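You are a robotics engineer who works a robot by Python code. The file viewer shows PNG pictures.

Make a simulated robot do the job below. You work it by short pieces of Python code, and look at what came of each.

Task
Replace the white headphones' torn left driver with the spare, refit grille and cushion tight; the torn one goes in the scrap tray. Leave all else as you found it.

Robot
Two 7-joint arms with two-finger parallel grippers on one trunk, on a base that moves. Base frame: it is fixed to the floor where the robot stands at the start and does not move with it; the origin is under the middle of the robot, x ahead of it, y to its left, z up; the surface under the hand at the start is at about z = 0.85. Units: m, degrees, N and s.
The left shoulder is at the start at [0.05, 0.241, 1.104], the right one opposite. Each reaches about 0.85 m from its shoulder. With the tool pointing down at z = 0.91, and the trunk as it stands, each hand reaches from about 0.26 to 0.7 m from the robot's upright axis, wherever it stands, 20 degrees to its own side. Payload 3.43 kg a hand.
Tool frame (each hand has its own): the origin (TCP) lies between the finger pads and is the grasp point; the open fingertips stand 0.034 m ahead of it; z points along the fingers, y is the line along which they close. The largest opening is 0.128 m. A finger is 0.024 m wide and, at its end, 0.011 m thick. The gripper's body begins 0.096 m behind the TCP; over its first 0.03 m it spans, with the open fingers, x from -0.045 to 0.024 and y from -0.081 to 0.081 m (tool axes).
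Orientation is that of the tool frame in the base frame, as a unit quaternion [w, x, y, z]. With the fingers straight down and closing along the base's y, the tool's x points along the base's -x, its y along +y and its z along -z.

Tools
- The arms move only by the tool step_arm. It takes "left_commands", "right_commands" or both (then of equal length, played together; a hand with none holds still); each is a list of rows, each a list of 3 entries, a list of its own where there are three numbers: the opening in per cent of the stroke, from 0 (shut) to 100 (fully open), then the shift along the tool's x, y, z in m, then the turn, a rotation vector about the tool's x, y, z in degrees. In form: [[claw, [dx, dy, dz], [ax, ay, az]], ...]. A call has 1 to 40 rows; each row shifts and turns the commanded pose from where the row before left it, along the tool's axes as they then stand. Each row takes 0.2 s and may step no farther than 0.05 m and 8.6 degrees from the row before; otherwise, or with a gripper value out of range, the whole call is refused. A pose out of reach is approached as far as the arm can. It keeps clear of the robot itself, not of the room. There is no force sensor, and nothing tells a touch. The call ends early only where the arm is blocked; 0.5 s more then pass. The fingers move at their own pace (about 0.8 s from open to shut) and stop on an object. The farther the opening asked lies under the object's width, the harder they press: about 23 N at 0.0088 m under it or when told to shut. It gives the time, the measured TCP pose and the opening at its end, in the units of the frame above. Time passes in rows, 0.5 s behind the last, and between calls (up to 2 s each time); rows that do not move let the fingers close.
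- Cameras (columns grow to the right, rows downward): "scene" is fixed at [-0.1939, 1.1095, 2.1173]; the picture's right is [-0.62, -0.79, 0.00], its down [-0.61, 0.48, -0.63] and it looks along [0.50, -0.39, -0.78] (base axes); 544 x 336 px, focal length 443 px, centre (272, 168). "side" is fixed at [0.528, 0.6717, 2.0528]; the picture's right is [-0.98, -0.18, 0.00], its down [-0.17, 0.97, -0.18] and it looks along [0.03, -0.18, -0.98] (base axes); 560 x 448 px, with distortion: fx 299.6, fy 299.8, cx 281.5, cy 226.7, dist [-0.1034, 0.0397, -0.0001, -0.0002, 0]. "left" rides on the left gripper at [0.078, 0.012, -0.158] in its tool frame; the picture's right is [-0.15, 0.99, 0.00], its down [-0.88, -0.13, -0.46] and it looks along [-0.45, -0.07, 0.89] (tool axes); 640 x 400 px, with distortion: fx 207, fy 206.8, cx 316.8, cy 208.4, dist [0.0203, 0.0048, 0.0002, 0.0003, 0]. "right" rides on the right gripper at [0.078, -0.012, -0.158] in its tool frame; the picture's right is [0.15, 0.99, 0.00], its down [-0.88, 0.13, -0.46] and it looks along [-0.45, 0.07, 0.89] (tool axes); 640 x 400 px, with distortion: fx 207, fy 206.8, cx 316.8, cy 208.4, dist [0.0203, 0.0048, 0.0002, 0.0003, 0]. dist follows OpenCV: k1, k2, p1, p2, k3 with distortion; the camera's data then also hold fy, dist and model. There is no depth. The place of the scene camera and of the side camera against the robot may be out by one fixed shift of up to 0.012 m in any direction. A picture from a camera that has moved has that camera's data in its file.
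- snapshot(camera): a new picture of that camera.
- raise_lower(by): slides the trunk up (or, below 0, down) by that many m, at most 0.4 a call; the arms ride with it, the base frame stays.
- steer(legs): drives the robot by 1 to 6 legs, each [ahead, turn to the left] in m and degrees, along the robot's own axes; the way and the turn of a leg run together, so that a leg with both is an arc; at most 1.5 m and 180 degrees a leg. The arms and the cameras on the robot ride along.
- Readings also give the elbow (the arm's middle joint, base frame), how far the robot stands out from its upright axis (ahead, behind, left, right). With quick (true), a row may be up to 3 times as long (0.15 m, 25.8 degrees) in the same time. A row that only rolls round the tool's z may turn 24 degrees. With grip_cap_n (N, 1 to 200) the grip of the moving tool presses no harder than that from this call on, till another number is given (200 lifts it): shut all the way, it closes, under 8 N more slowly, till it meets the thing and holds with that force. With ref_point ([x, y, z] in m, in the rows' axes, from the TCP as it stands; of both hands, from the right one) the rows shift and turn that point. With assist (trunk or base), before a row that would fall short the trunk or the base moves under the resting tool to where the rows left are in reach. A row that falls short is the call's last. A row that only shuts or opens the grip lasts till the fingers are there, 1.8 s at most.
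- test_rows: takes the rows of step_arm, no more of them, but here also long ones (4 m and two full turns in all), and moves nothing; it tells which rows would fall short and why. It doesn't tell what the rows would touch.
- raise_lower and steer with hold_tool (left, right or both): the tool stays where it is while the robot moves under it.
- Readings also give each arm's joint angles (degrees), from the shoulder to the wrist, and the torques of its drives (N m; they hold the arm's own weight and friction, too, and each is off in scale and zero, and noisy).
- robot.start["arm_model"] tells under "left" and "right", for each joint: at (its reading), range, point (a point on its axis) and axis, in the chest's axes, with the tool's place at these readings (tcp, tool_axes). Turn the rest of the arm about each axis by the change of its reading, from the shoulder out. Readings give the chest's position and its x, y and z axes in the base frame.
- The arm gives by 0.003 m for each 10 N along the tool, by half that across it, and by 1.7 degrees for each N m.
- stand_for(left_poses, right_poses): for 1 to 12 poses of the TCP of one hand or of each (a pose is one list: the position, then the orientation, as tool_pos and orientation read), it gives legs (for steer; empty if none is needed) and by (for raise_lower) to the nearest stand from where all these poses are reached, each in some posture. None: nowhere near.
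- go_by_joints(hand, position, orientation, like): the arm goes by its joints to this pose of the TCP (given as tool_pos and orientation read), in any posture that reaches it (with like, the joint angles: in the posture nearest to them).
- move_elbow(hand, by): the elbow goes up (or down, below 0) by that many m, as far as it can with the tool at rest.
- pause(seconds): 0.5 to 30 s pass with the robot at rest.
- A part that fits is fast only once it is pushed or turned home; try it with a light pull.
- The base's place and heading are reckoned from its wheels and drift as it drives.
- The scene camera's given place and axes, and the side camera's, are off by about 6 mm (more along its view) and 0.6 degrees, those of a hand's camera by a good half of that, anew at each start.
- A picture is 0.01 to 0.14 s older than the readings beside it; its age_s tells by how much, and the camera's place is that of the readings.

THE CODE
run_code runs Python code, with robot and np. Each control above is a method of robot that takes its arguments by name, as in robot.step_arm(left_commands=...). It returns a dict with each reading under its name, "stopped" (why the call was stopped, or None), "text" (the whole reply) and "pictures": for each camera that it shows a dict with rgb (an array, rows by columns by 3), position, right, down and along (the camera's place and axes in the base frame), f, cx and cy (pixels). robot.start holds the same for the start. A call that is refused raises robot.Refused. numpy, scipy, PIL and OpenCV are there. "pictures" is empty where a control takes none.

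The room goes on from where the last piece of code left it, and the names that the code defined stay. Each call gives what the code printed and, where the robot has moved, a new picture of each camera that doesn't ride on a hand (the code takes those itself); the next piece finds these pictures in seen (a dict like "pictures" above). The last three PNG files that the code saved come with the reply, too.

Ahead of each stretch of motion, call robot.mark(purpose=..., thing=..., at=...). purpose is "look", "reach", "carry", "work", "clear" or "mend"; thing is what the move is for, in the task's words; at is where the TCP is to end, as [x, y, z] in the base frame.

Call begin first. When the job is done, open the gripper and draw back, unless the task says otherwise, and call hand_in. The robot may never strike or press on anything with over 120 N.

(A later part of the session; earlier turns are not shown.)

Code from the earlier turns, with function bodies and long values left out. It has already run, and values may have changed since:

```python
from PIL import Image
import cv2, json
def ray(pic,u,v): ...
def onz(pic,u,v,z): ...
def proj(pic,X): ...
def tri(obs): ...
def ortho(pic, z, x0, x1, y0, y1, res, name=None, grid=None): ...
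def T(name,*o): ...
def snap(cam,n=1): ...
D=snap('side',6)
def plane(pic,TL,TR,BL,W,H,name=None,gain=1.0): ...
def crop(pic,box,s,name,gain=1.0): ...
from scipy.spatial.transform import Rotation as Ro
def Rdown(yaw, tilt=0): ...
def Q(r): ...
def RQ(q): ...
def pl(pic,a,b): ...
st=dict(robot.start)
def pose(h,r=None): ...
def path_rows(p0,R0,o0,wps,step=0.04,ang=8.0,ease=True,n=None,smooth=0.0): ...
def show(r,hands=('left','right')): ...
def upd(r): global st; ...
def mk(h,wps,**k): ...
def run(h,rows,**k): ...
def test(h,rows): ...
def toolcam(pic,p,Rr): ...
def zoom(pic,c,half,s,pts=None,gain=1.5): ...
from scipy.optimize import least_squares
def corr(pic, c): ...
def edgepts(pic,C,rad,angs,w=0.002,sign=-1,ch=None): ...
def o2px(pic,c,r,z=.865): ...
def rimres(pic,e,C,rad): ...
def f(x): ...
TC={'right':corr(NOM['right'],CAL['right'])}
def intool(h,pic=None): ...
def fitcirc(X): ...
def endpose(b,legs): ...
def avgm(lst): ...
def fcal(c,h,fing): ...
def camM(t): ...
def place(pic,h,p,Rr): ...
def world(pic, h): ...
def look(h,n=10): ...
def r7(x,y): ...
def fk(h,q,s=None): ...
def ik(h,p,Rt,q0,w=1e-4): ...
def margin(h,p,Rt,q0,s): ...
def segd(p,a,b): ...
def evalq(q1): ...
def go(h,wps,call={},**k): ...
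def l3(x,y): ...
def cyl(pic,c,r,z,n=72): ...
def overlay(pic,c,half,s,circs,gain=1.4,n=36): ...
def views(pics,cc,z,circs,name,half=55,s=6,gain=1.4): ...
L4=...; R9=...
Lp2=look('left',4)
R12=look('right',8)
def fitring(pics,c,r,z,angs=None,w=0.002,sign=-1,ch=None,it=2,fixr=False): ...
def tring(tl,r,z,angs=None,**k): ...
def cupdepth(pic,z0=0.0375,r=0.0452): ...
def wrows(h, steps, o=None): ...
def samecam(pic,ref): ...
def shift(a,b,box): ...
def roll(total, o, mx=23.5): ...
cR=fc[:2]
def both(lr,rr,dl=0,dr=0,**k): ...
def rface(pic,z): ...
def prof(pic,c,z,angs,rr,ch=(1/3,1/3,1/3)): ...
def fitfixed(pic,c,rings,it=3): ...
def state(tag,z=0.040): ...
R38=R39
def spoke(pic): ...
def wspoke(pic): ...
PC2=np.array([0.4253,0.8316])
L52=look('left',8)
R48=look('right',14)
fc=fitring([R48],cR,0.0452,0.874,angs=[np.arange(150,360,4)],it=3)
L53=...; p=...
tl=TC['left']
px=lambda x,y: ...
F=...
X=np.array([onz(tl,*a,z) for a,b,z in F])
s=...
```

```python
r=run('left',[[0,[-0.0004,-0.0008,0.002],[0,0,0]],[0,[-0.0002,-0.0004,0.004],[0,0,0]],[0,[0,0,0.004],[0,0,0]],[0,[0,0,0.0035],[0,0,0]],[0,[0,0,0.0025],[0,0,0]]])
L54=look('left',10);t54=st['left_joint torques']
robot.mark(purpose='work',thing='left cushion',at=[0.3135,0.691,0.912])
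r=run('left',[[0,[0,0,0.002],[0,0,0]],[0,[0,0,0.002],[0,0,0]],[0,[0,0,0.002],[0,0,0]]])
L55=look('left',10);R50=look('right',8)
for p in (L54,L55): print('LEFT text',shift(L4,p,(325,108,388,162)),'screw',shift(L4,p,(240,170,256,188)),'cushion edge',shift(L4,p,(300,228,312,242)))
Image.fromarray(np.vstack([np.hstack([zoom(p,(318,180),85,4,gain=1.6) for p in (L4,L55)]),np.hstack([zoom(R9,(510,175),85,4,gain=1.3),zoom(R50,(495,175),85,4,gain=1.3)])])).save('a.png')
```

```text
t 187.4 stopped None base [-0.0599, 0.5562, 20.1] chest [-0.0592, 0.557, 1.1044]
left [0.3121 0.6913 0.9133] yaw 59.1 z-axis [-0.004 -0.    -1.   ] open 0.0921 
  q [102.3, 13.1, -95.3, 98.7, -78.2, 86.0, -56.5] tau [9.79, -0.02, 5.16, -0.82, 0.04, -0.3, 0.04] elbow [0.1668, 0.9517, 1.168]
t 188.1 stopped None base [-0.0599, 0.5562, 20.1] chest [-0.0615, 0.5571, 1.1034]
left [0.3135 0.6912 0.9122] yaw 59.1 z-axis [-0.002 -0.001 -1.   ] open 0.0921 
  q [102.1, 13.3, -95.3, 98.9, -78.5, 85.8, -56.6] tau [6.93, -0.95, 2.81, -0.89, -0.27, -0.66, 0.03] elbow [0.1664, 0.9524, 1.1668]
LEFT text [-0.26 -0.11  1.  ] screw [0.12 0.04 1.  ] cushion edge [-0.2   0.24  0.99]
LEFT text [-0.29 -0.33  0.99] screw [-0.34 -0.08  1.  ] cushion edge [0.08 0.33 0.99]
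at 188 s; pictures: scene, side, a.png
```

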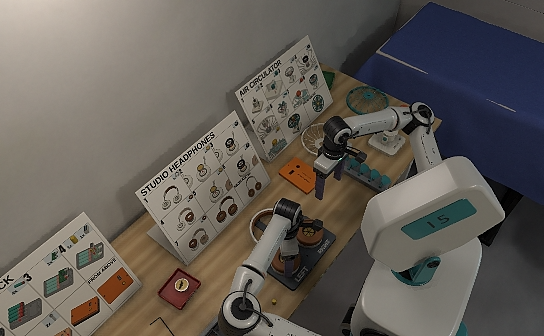

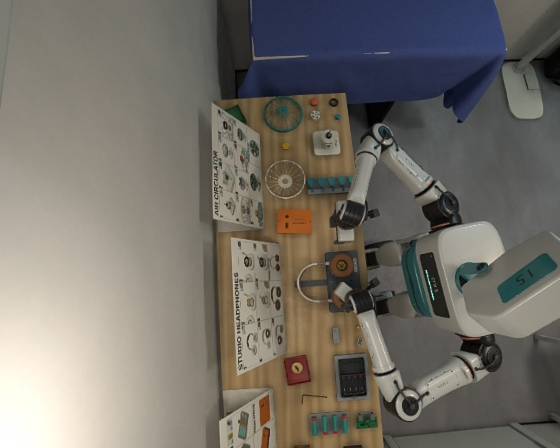

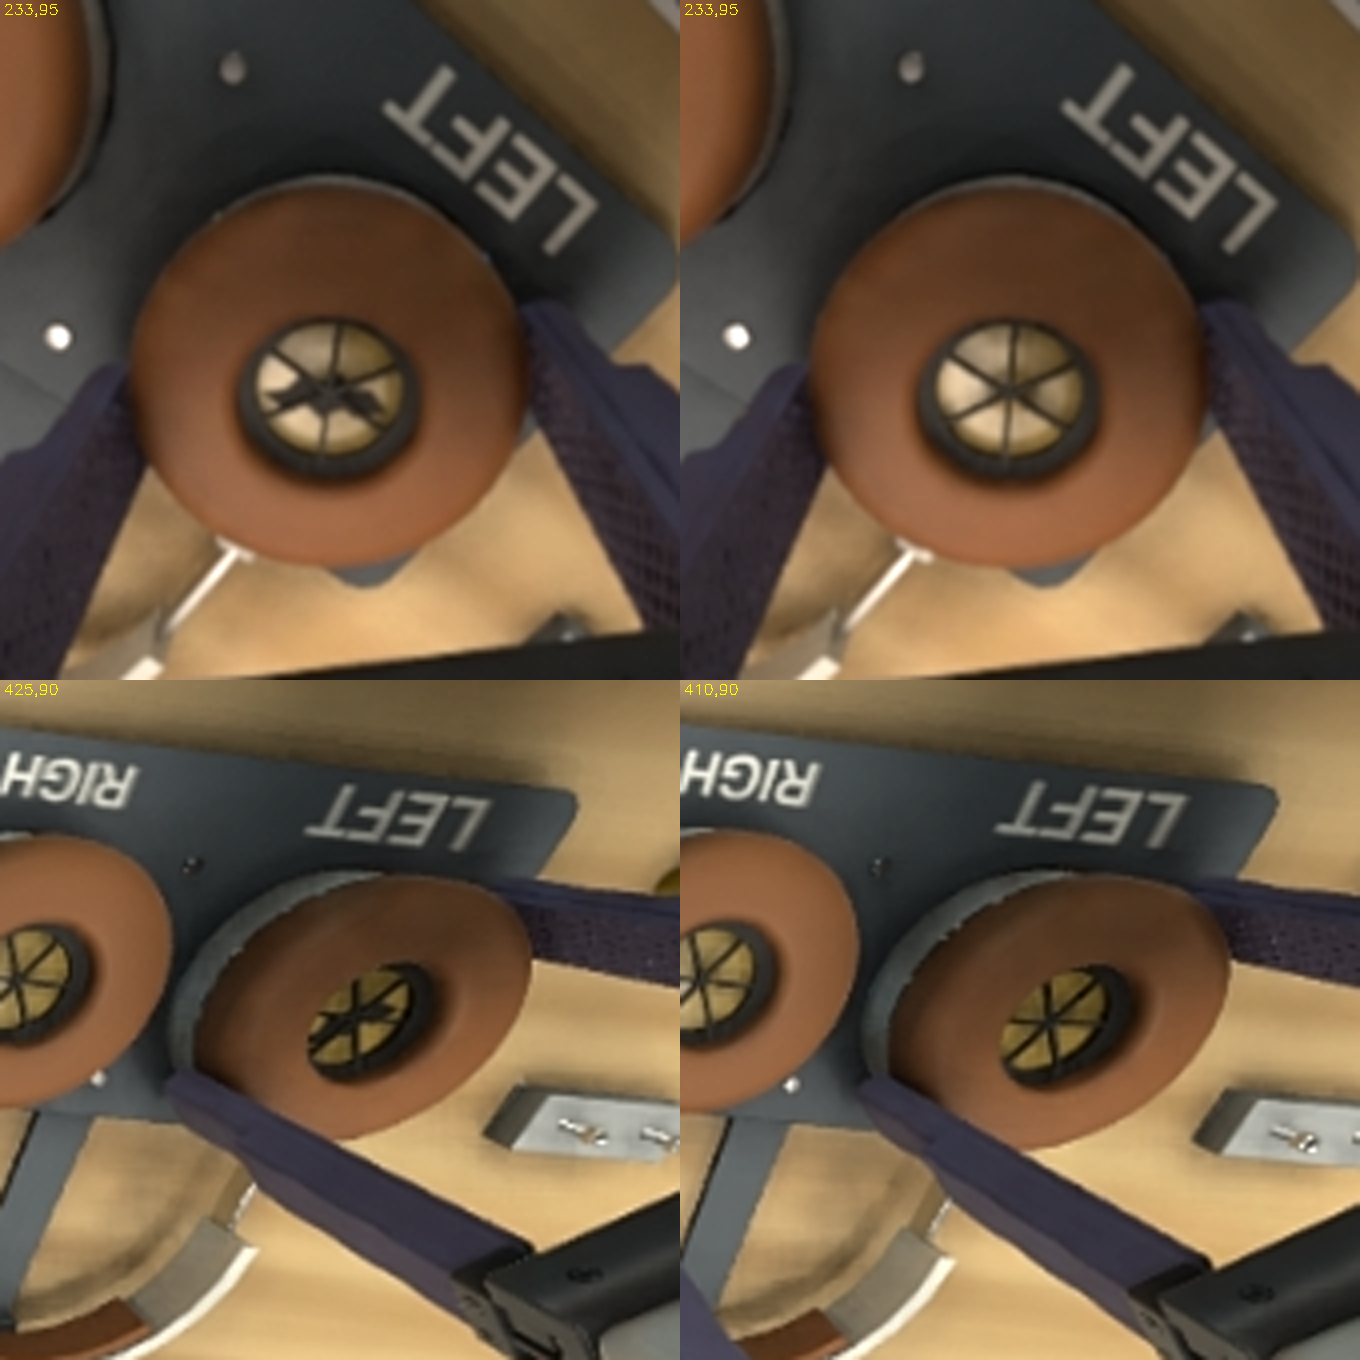

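```python
r=run('left',[[0,[0,0,0.002],[0,0,0]],[0,[0,0,0.002],[0,0,0]],[0,[0,0,0.001],[0,0,0]]])
L56=look('left',10);R51=look('right',10)
def rep(p):
    print('LEFT text',shift(L4,p,(325,108,388,162)),'screw',shift(L4,p,(240,170,256,188)),'cushion edge',shift(L4,p,(300,228,312,242)),'hub',shift(L55,p,(303,181,327,204)))
rep(L56)
r=run('left',[[0,[0,0,-d],[0,0,0]] for d in (0.004,0.004,0.003,0.001,0.0008)])
L57=look('left',10);R52=look('right',10);rep(L57)
u,v=proj(R38,[[0.4058,0.7285,0.877]])[0].astype(int)
for p in (R50,R51,R52): print('band',shift(R48,p,(u-16,v-6,u+6,v+16)),'jig',shift(R48,p,(485,112,545,136)),'cushion',shift(R50,p,(490,188,530,215)),'cup',shift(R50,p,(450,140,470,185)))
Image.fromarray(np.hstack([zoom(p,(503,172),55,6,gain=1.6) for p in (R51,R52)])).save('a.png')
```

```text
t 188.8 stopped None base [-0.0599, 0.5562, 20.1] chest [-0.0608, 0.5569, 1.1031]
left [0.3135 0.6912 0.9121] yaw 59.1 z-axis [-0.002 -0.001 -1.   ] open 0.0921 
  q [102.0, 13.3, -95.3, 98.8, -78.6, 85.8, -56.6] tau [4.24, -1.41, 0.15, -0.75, -0.4, -1.18, 0.05] elbow [0.1664, 0.9524, 1.1668]
LEFT text [-0.23 -0.33  0.99] screw [-0.32 -0.15  1.  ] cushion edge [-0.01  0.27  0.99] hub [0.   0.01 1.  ]
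t 190.0 stopped None base [-0.0599, 0.5562, 20.1] chest [-0.0596, 0.5564, 1.1029]
left [0.3133 0.6908 0.9129] yaw 59.2 z-axis [-0.006  0.003 -1.   ] open 0.0921 
  q [102.3, 13.0, -95.2, 98.6, -78.3, 86.3, -56.5] tau [11.21, -0.16, 6.4, -1.64, -0.28, -0.54, 0.01] elbow [0.1678, 0.9513, 1.1667]
LEFT text [-0.41 -0.42  0.99] screw [-0.05 -0.32  1.  ] cushion edge [0.22 0.25 0.99] hub [-0.05  0.    1.  ]
band [-0.25  0.21  0.74] jig [-0.42  0.31  0.97] cushion [0. 0. 1.] cup [0. 0. 1.]
band [-0.71  0.55  0.74] jig [-0.65  0.67  0.97] cushion [-0.33  0.3   1.  ] cup [-0.26  0.4   0.99]
band [-0.12  0.34  0.73] jig [-0.17 -0.16  0.98] cushion [0.48 0.11 1.  ] cup [0.21 0.07 0.98]
at 190 s; pictures: scene, side, a.png
```

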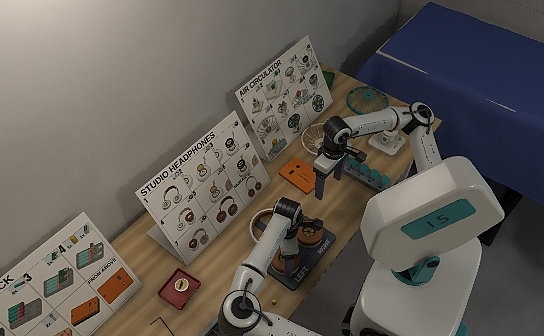

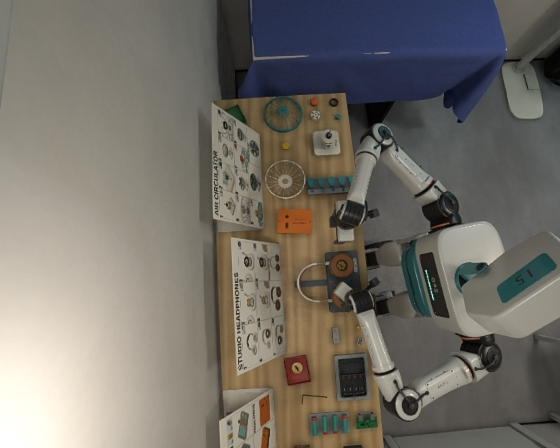

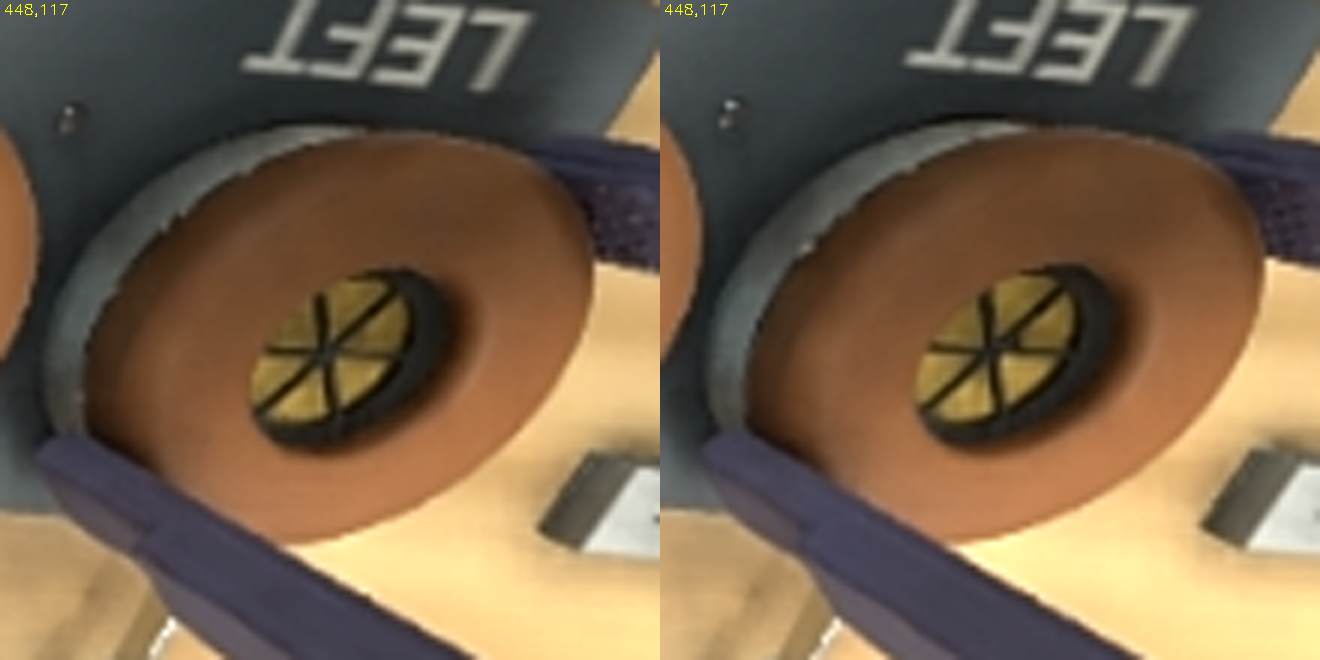

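```python
r=run('left',[[0,[0,0,0.002],[0,0,0]],[0,[0,0,0.001],[0,0,0]]])
robot.mark(purpose='clear',thing='left cushion',at=[0.26,0.80,1.02])
r=run('left',[[86,[0,0,0],[0,0,0]]])
L58=look('left',8)
p,Rr=pose('left')
lr=mk('left',[([p[0],p[1],0.965],Rdown(59),90),([0.26,0.80,1.02],Rdown(45),100)],step=0.03,smooth=0.6)
rr=[[float(o),[0,0,0],[0,0,0]] for o in np.linspace(74,100,len(lr))]
r=both(lr,rr)
L59=look('left',12);R53=look('right',14)
crop(R53,(360,85,580,280),5,'a.png',1.3);crop(L59,(0,0,640,400),2,'b.png',1.3)
Df=snap('side',6);Sf=snap('scene',4)
a=D['rgb'][80:448,200:400];b=Df['rgb'][80:448,200:400]
Image.fromarray(cv2.resize(np.hstack([a,b]),None,fx=3,fy=3,interpolation=cv2.INTER_CUBIC)).save('c.png')
```

```text
t 190.6 stopped None base [-0.0599, 0.5562, 20.1] chest [-0.0598, 0.5564, 1.1031]
left [0.3131 0.6917 0.9121] yaw 59.1 z-axis [ 0.  0. -1.] open 0.0921 
  q [102.1, 13.4, -95.2, 99.1, -78.6, 85.9, -56.5] tau [9.81, 0.42, 5.53, -1.28, -0.36, -0.5, 0.06] elbow [0.1635, 0.9488, 1.1652]
t 191.4 stopped None base [-0.0599, 0.5562, 20.1] chest [-0.0597, 0.5564, 1.103]
left [0.314  0.6923 0.9106] yaw 59.1 z-axis [ 0.  0. -1.] open 0.11 
  q [102.1, 13.4, -95.3, 99.1, -78.8, 85.7, -56.4] tau [9.88, 0.07, 5.48, -1.37, 0.03, 0.04, -0.06] elbow [0.1668, 0.9536, 1.1662]
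t 193.4 stopped None base [-0.0599, 0.5562, 20.1] chest [-0.0594, 0.5568, 1.1019]
left [0.2605 0.8002 1.02  ] yaw 45.0 z-axis [ 0.     0.004 -1.   ] open 0.128 
  q [111.0, 34.2, -85.3, 108.7, -68.0, 99.8, -78.2] tau [9.32, -0.83, 4.79, -1.99, 0.08, 0.11, 0.01] elbow [0.0802, 1.0357, 1.1975]
right [0.3901 0.4513 0.9998] yaw 10.7 z-axis [-0.004 -0.004 -1.   ] open 0.128 
  q [105.7, 57.8, -82.6, 114.6, -73.0, 105.4, -110.9] tau [10.91, -1.82, 5.75, -2.59, -0.01, -0.19, 0.06] elbow [0.321, 0.1713, 1.1516]
at 193 s; pictures: scene, side, a.png, b.png, c.png
```

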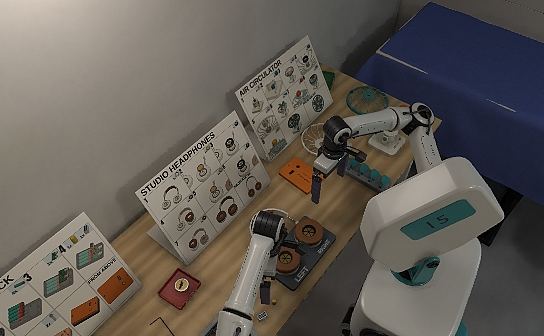

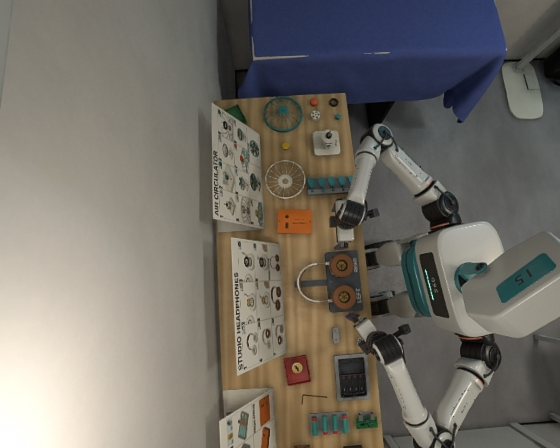

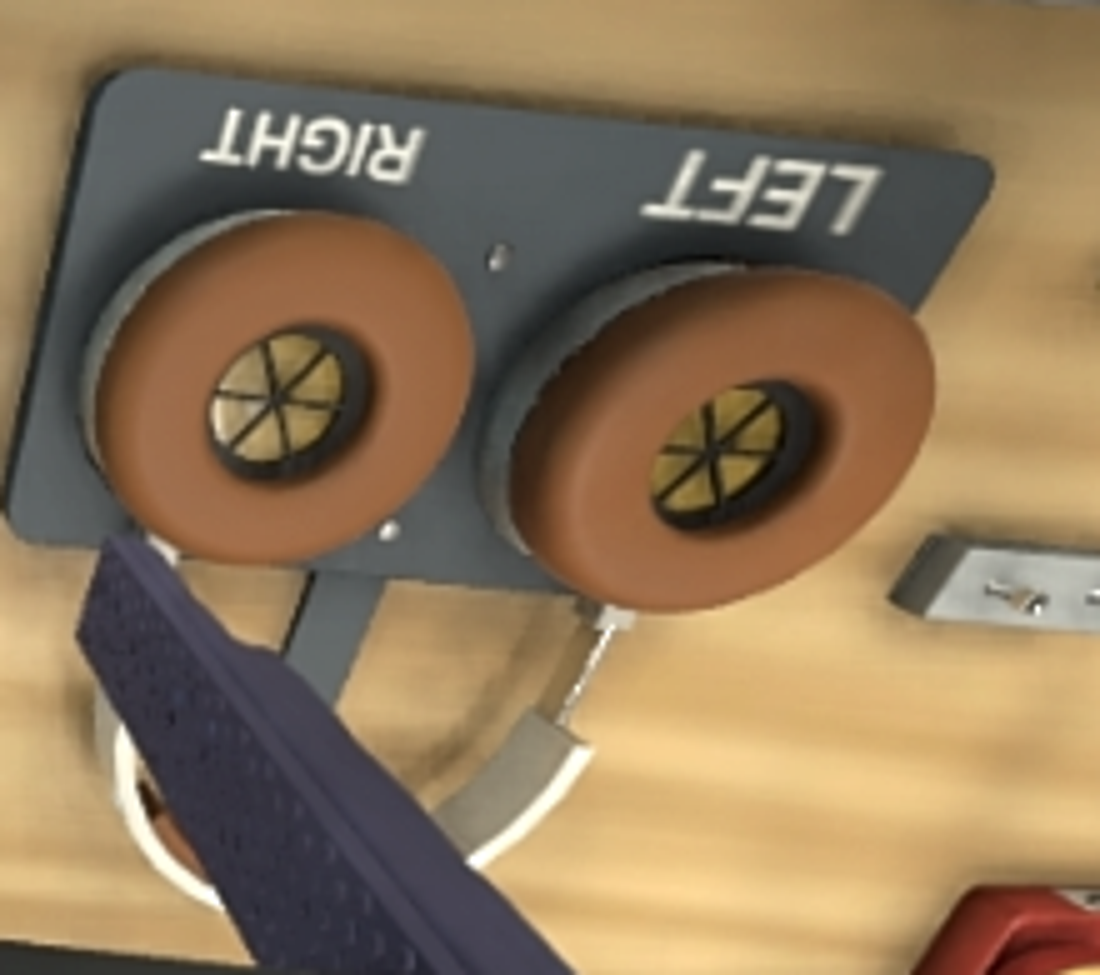

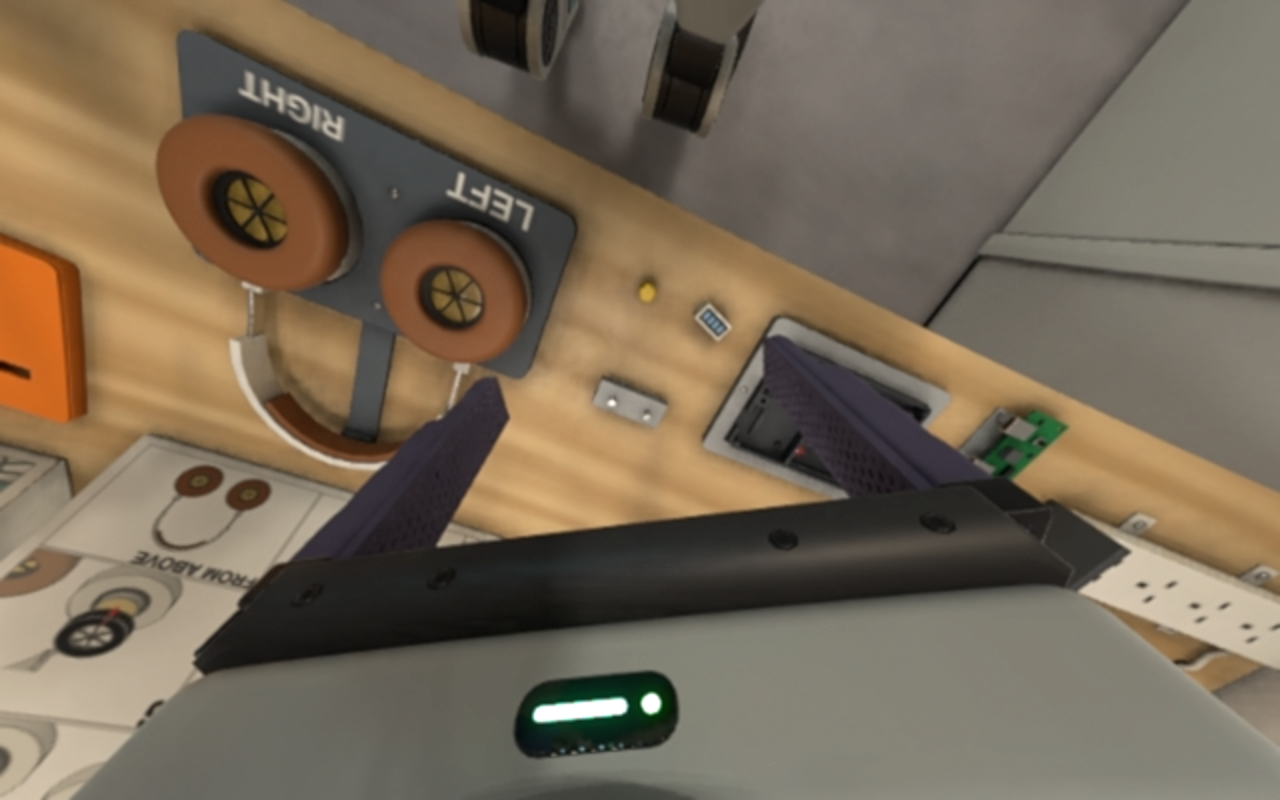

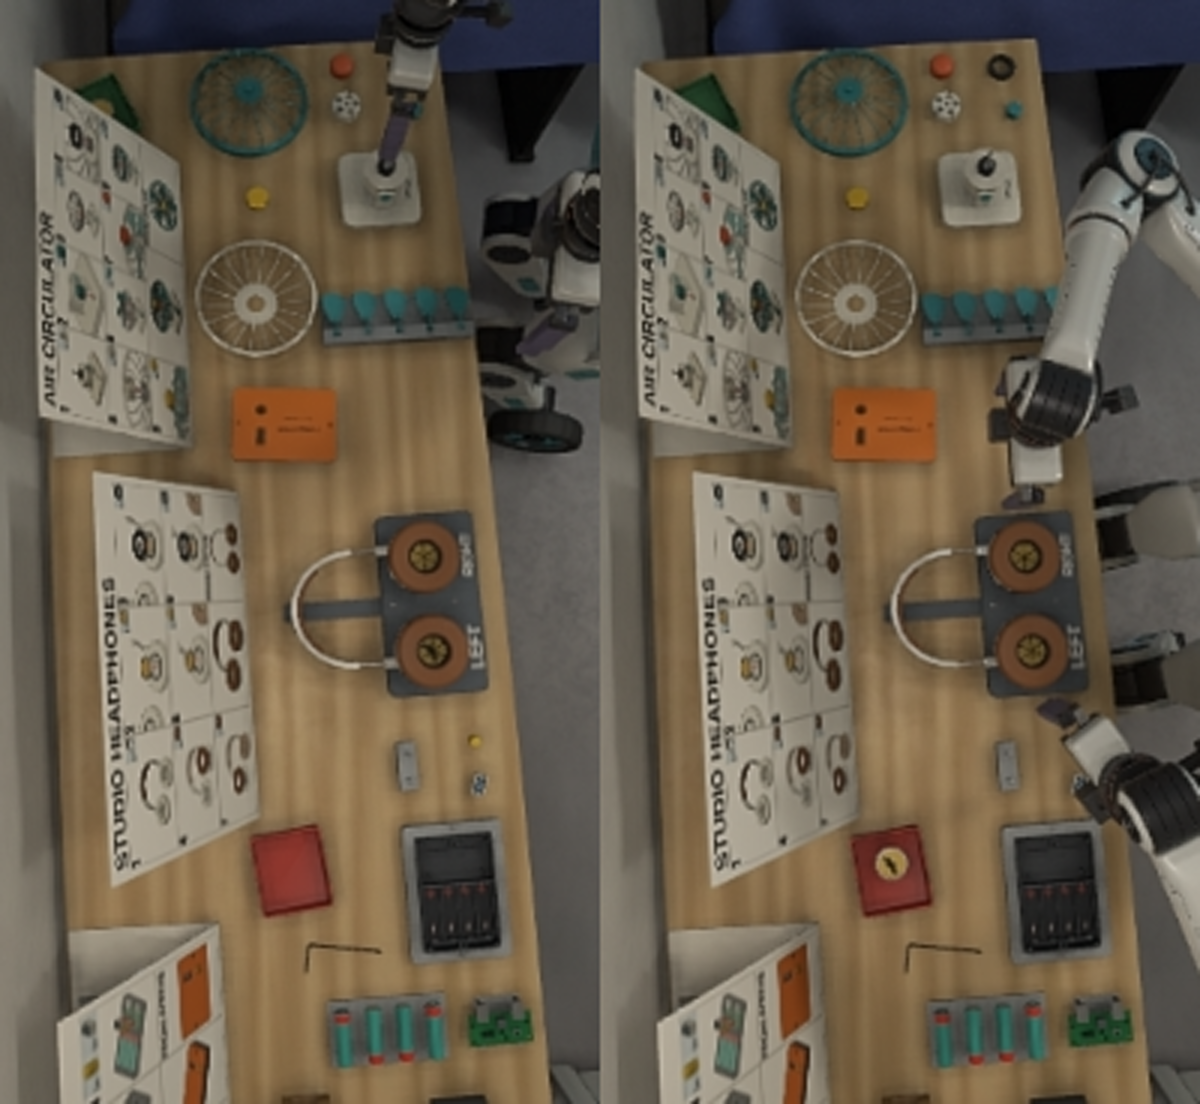

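Request:
hand_in()

```text
Handed in.
```

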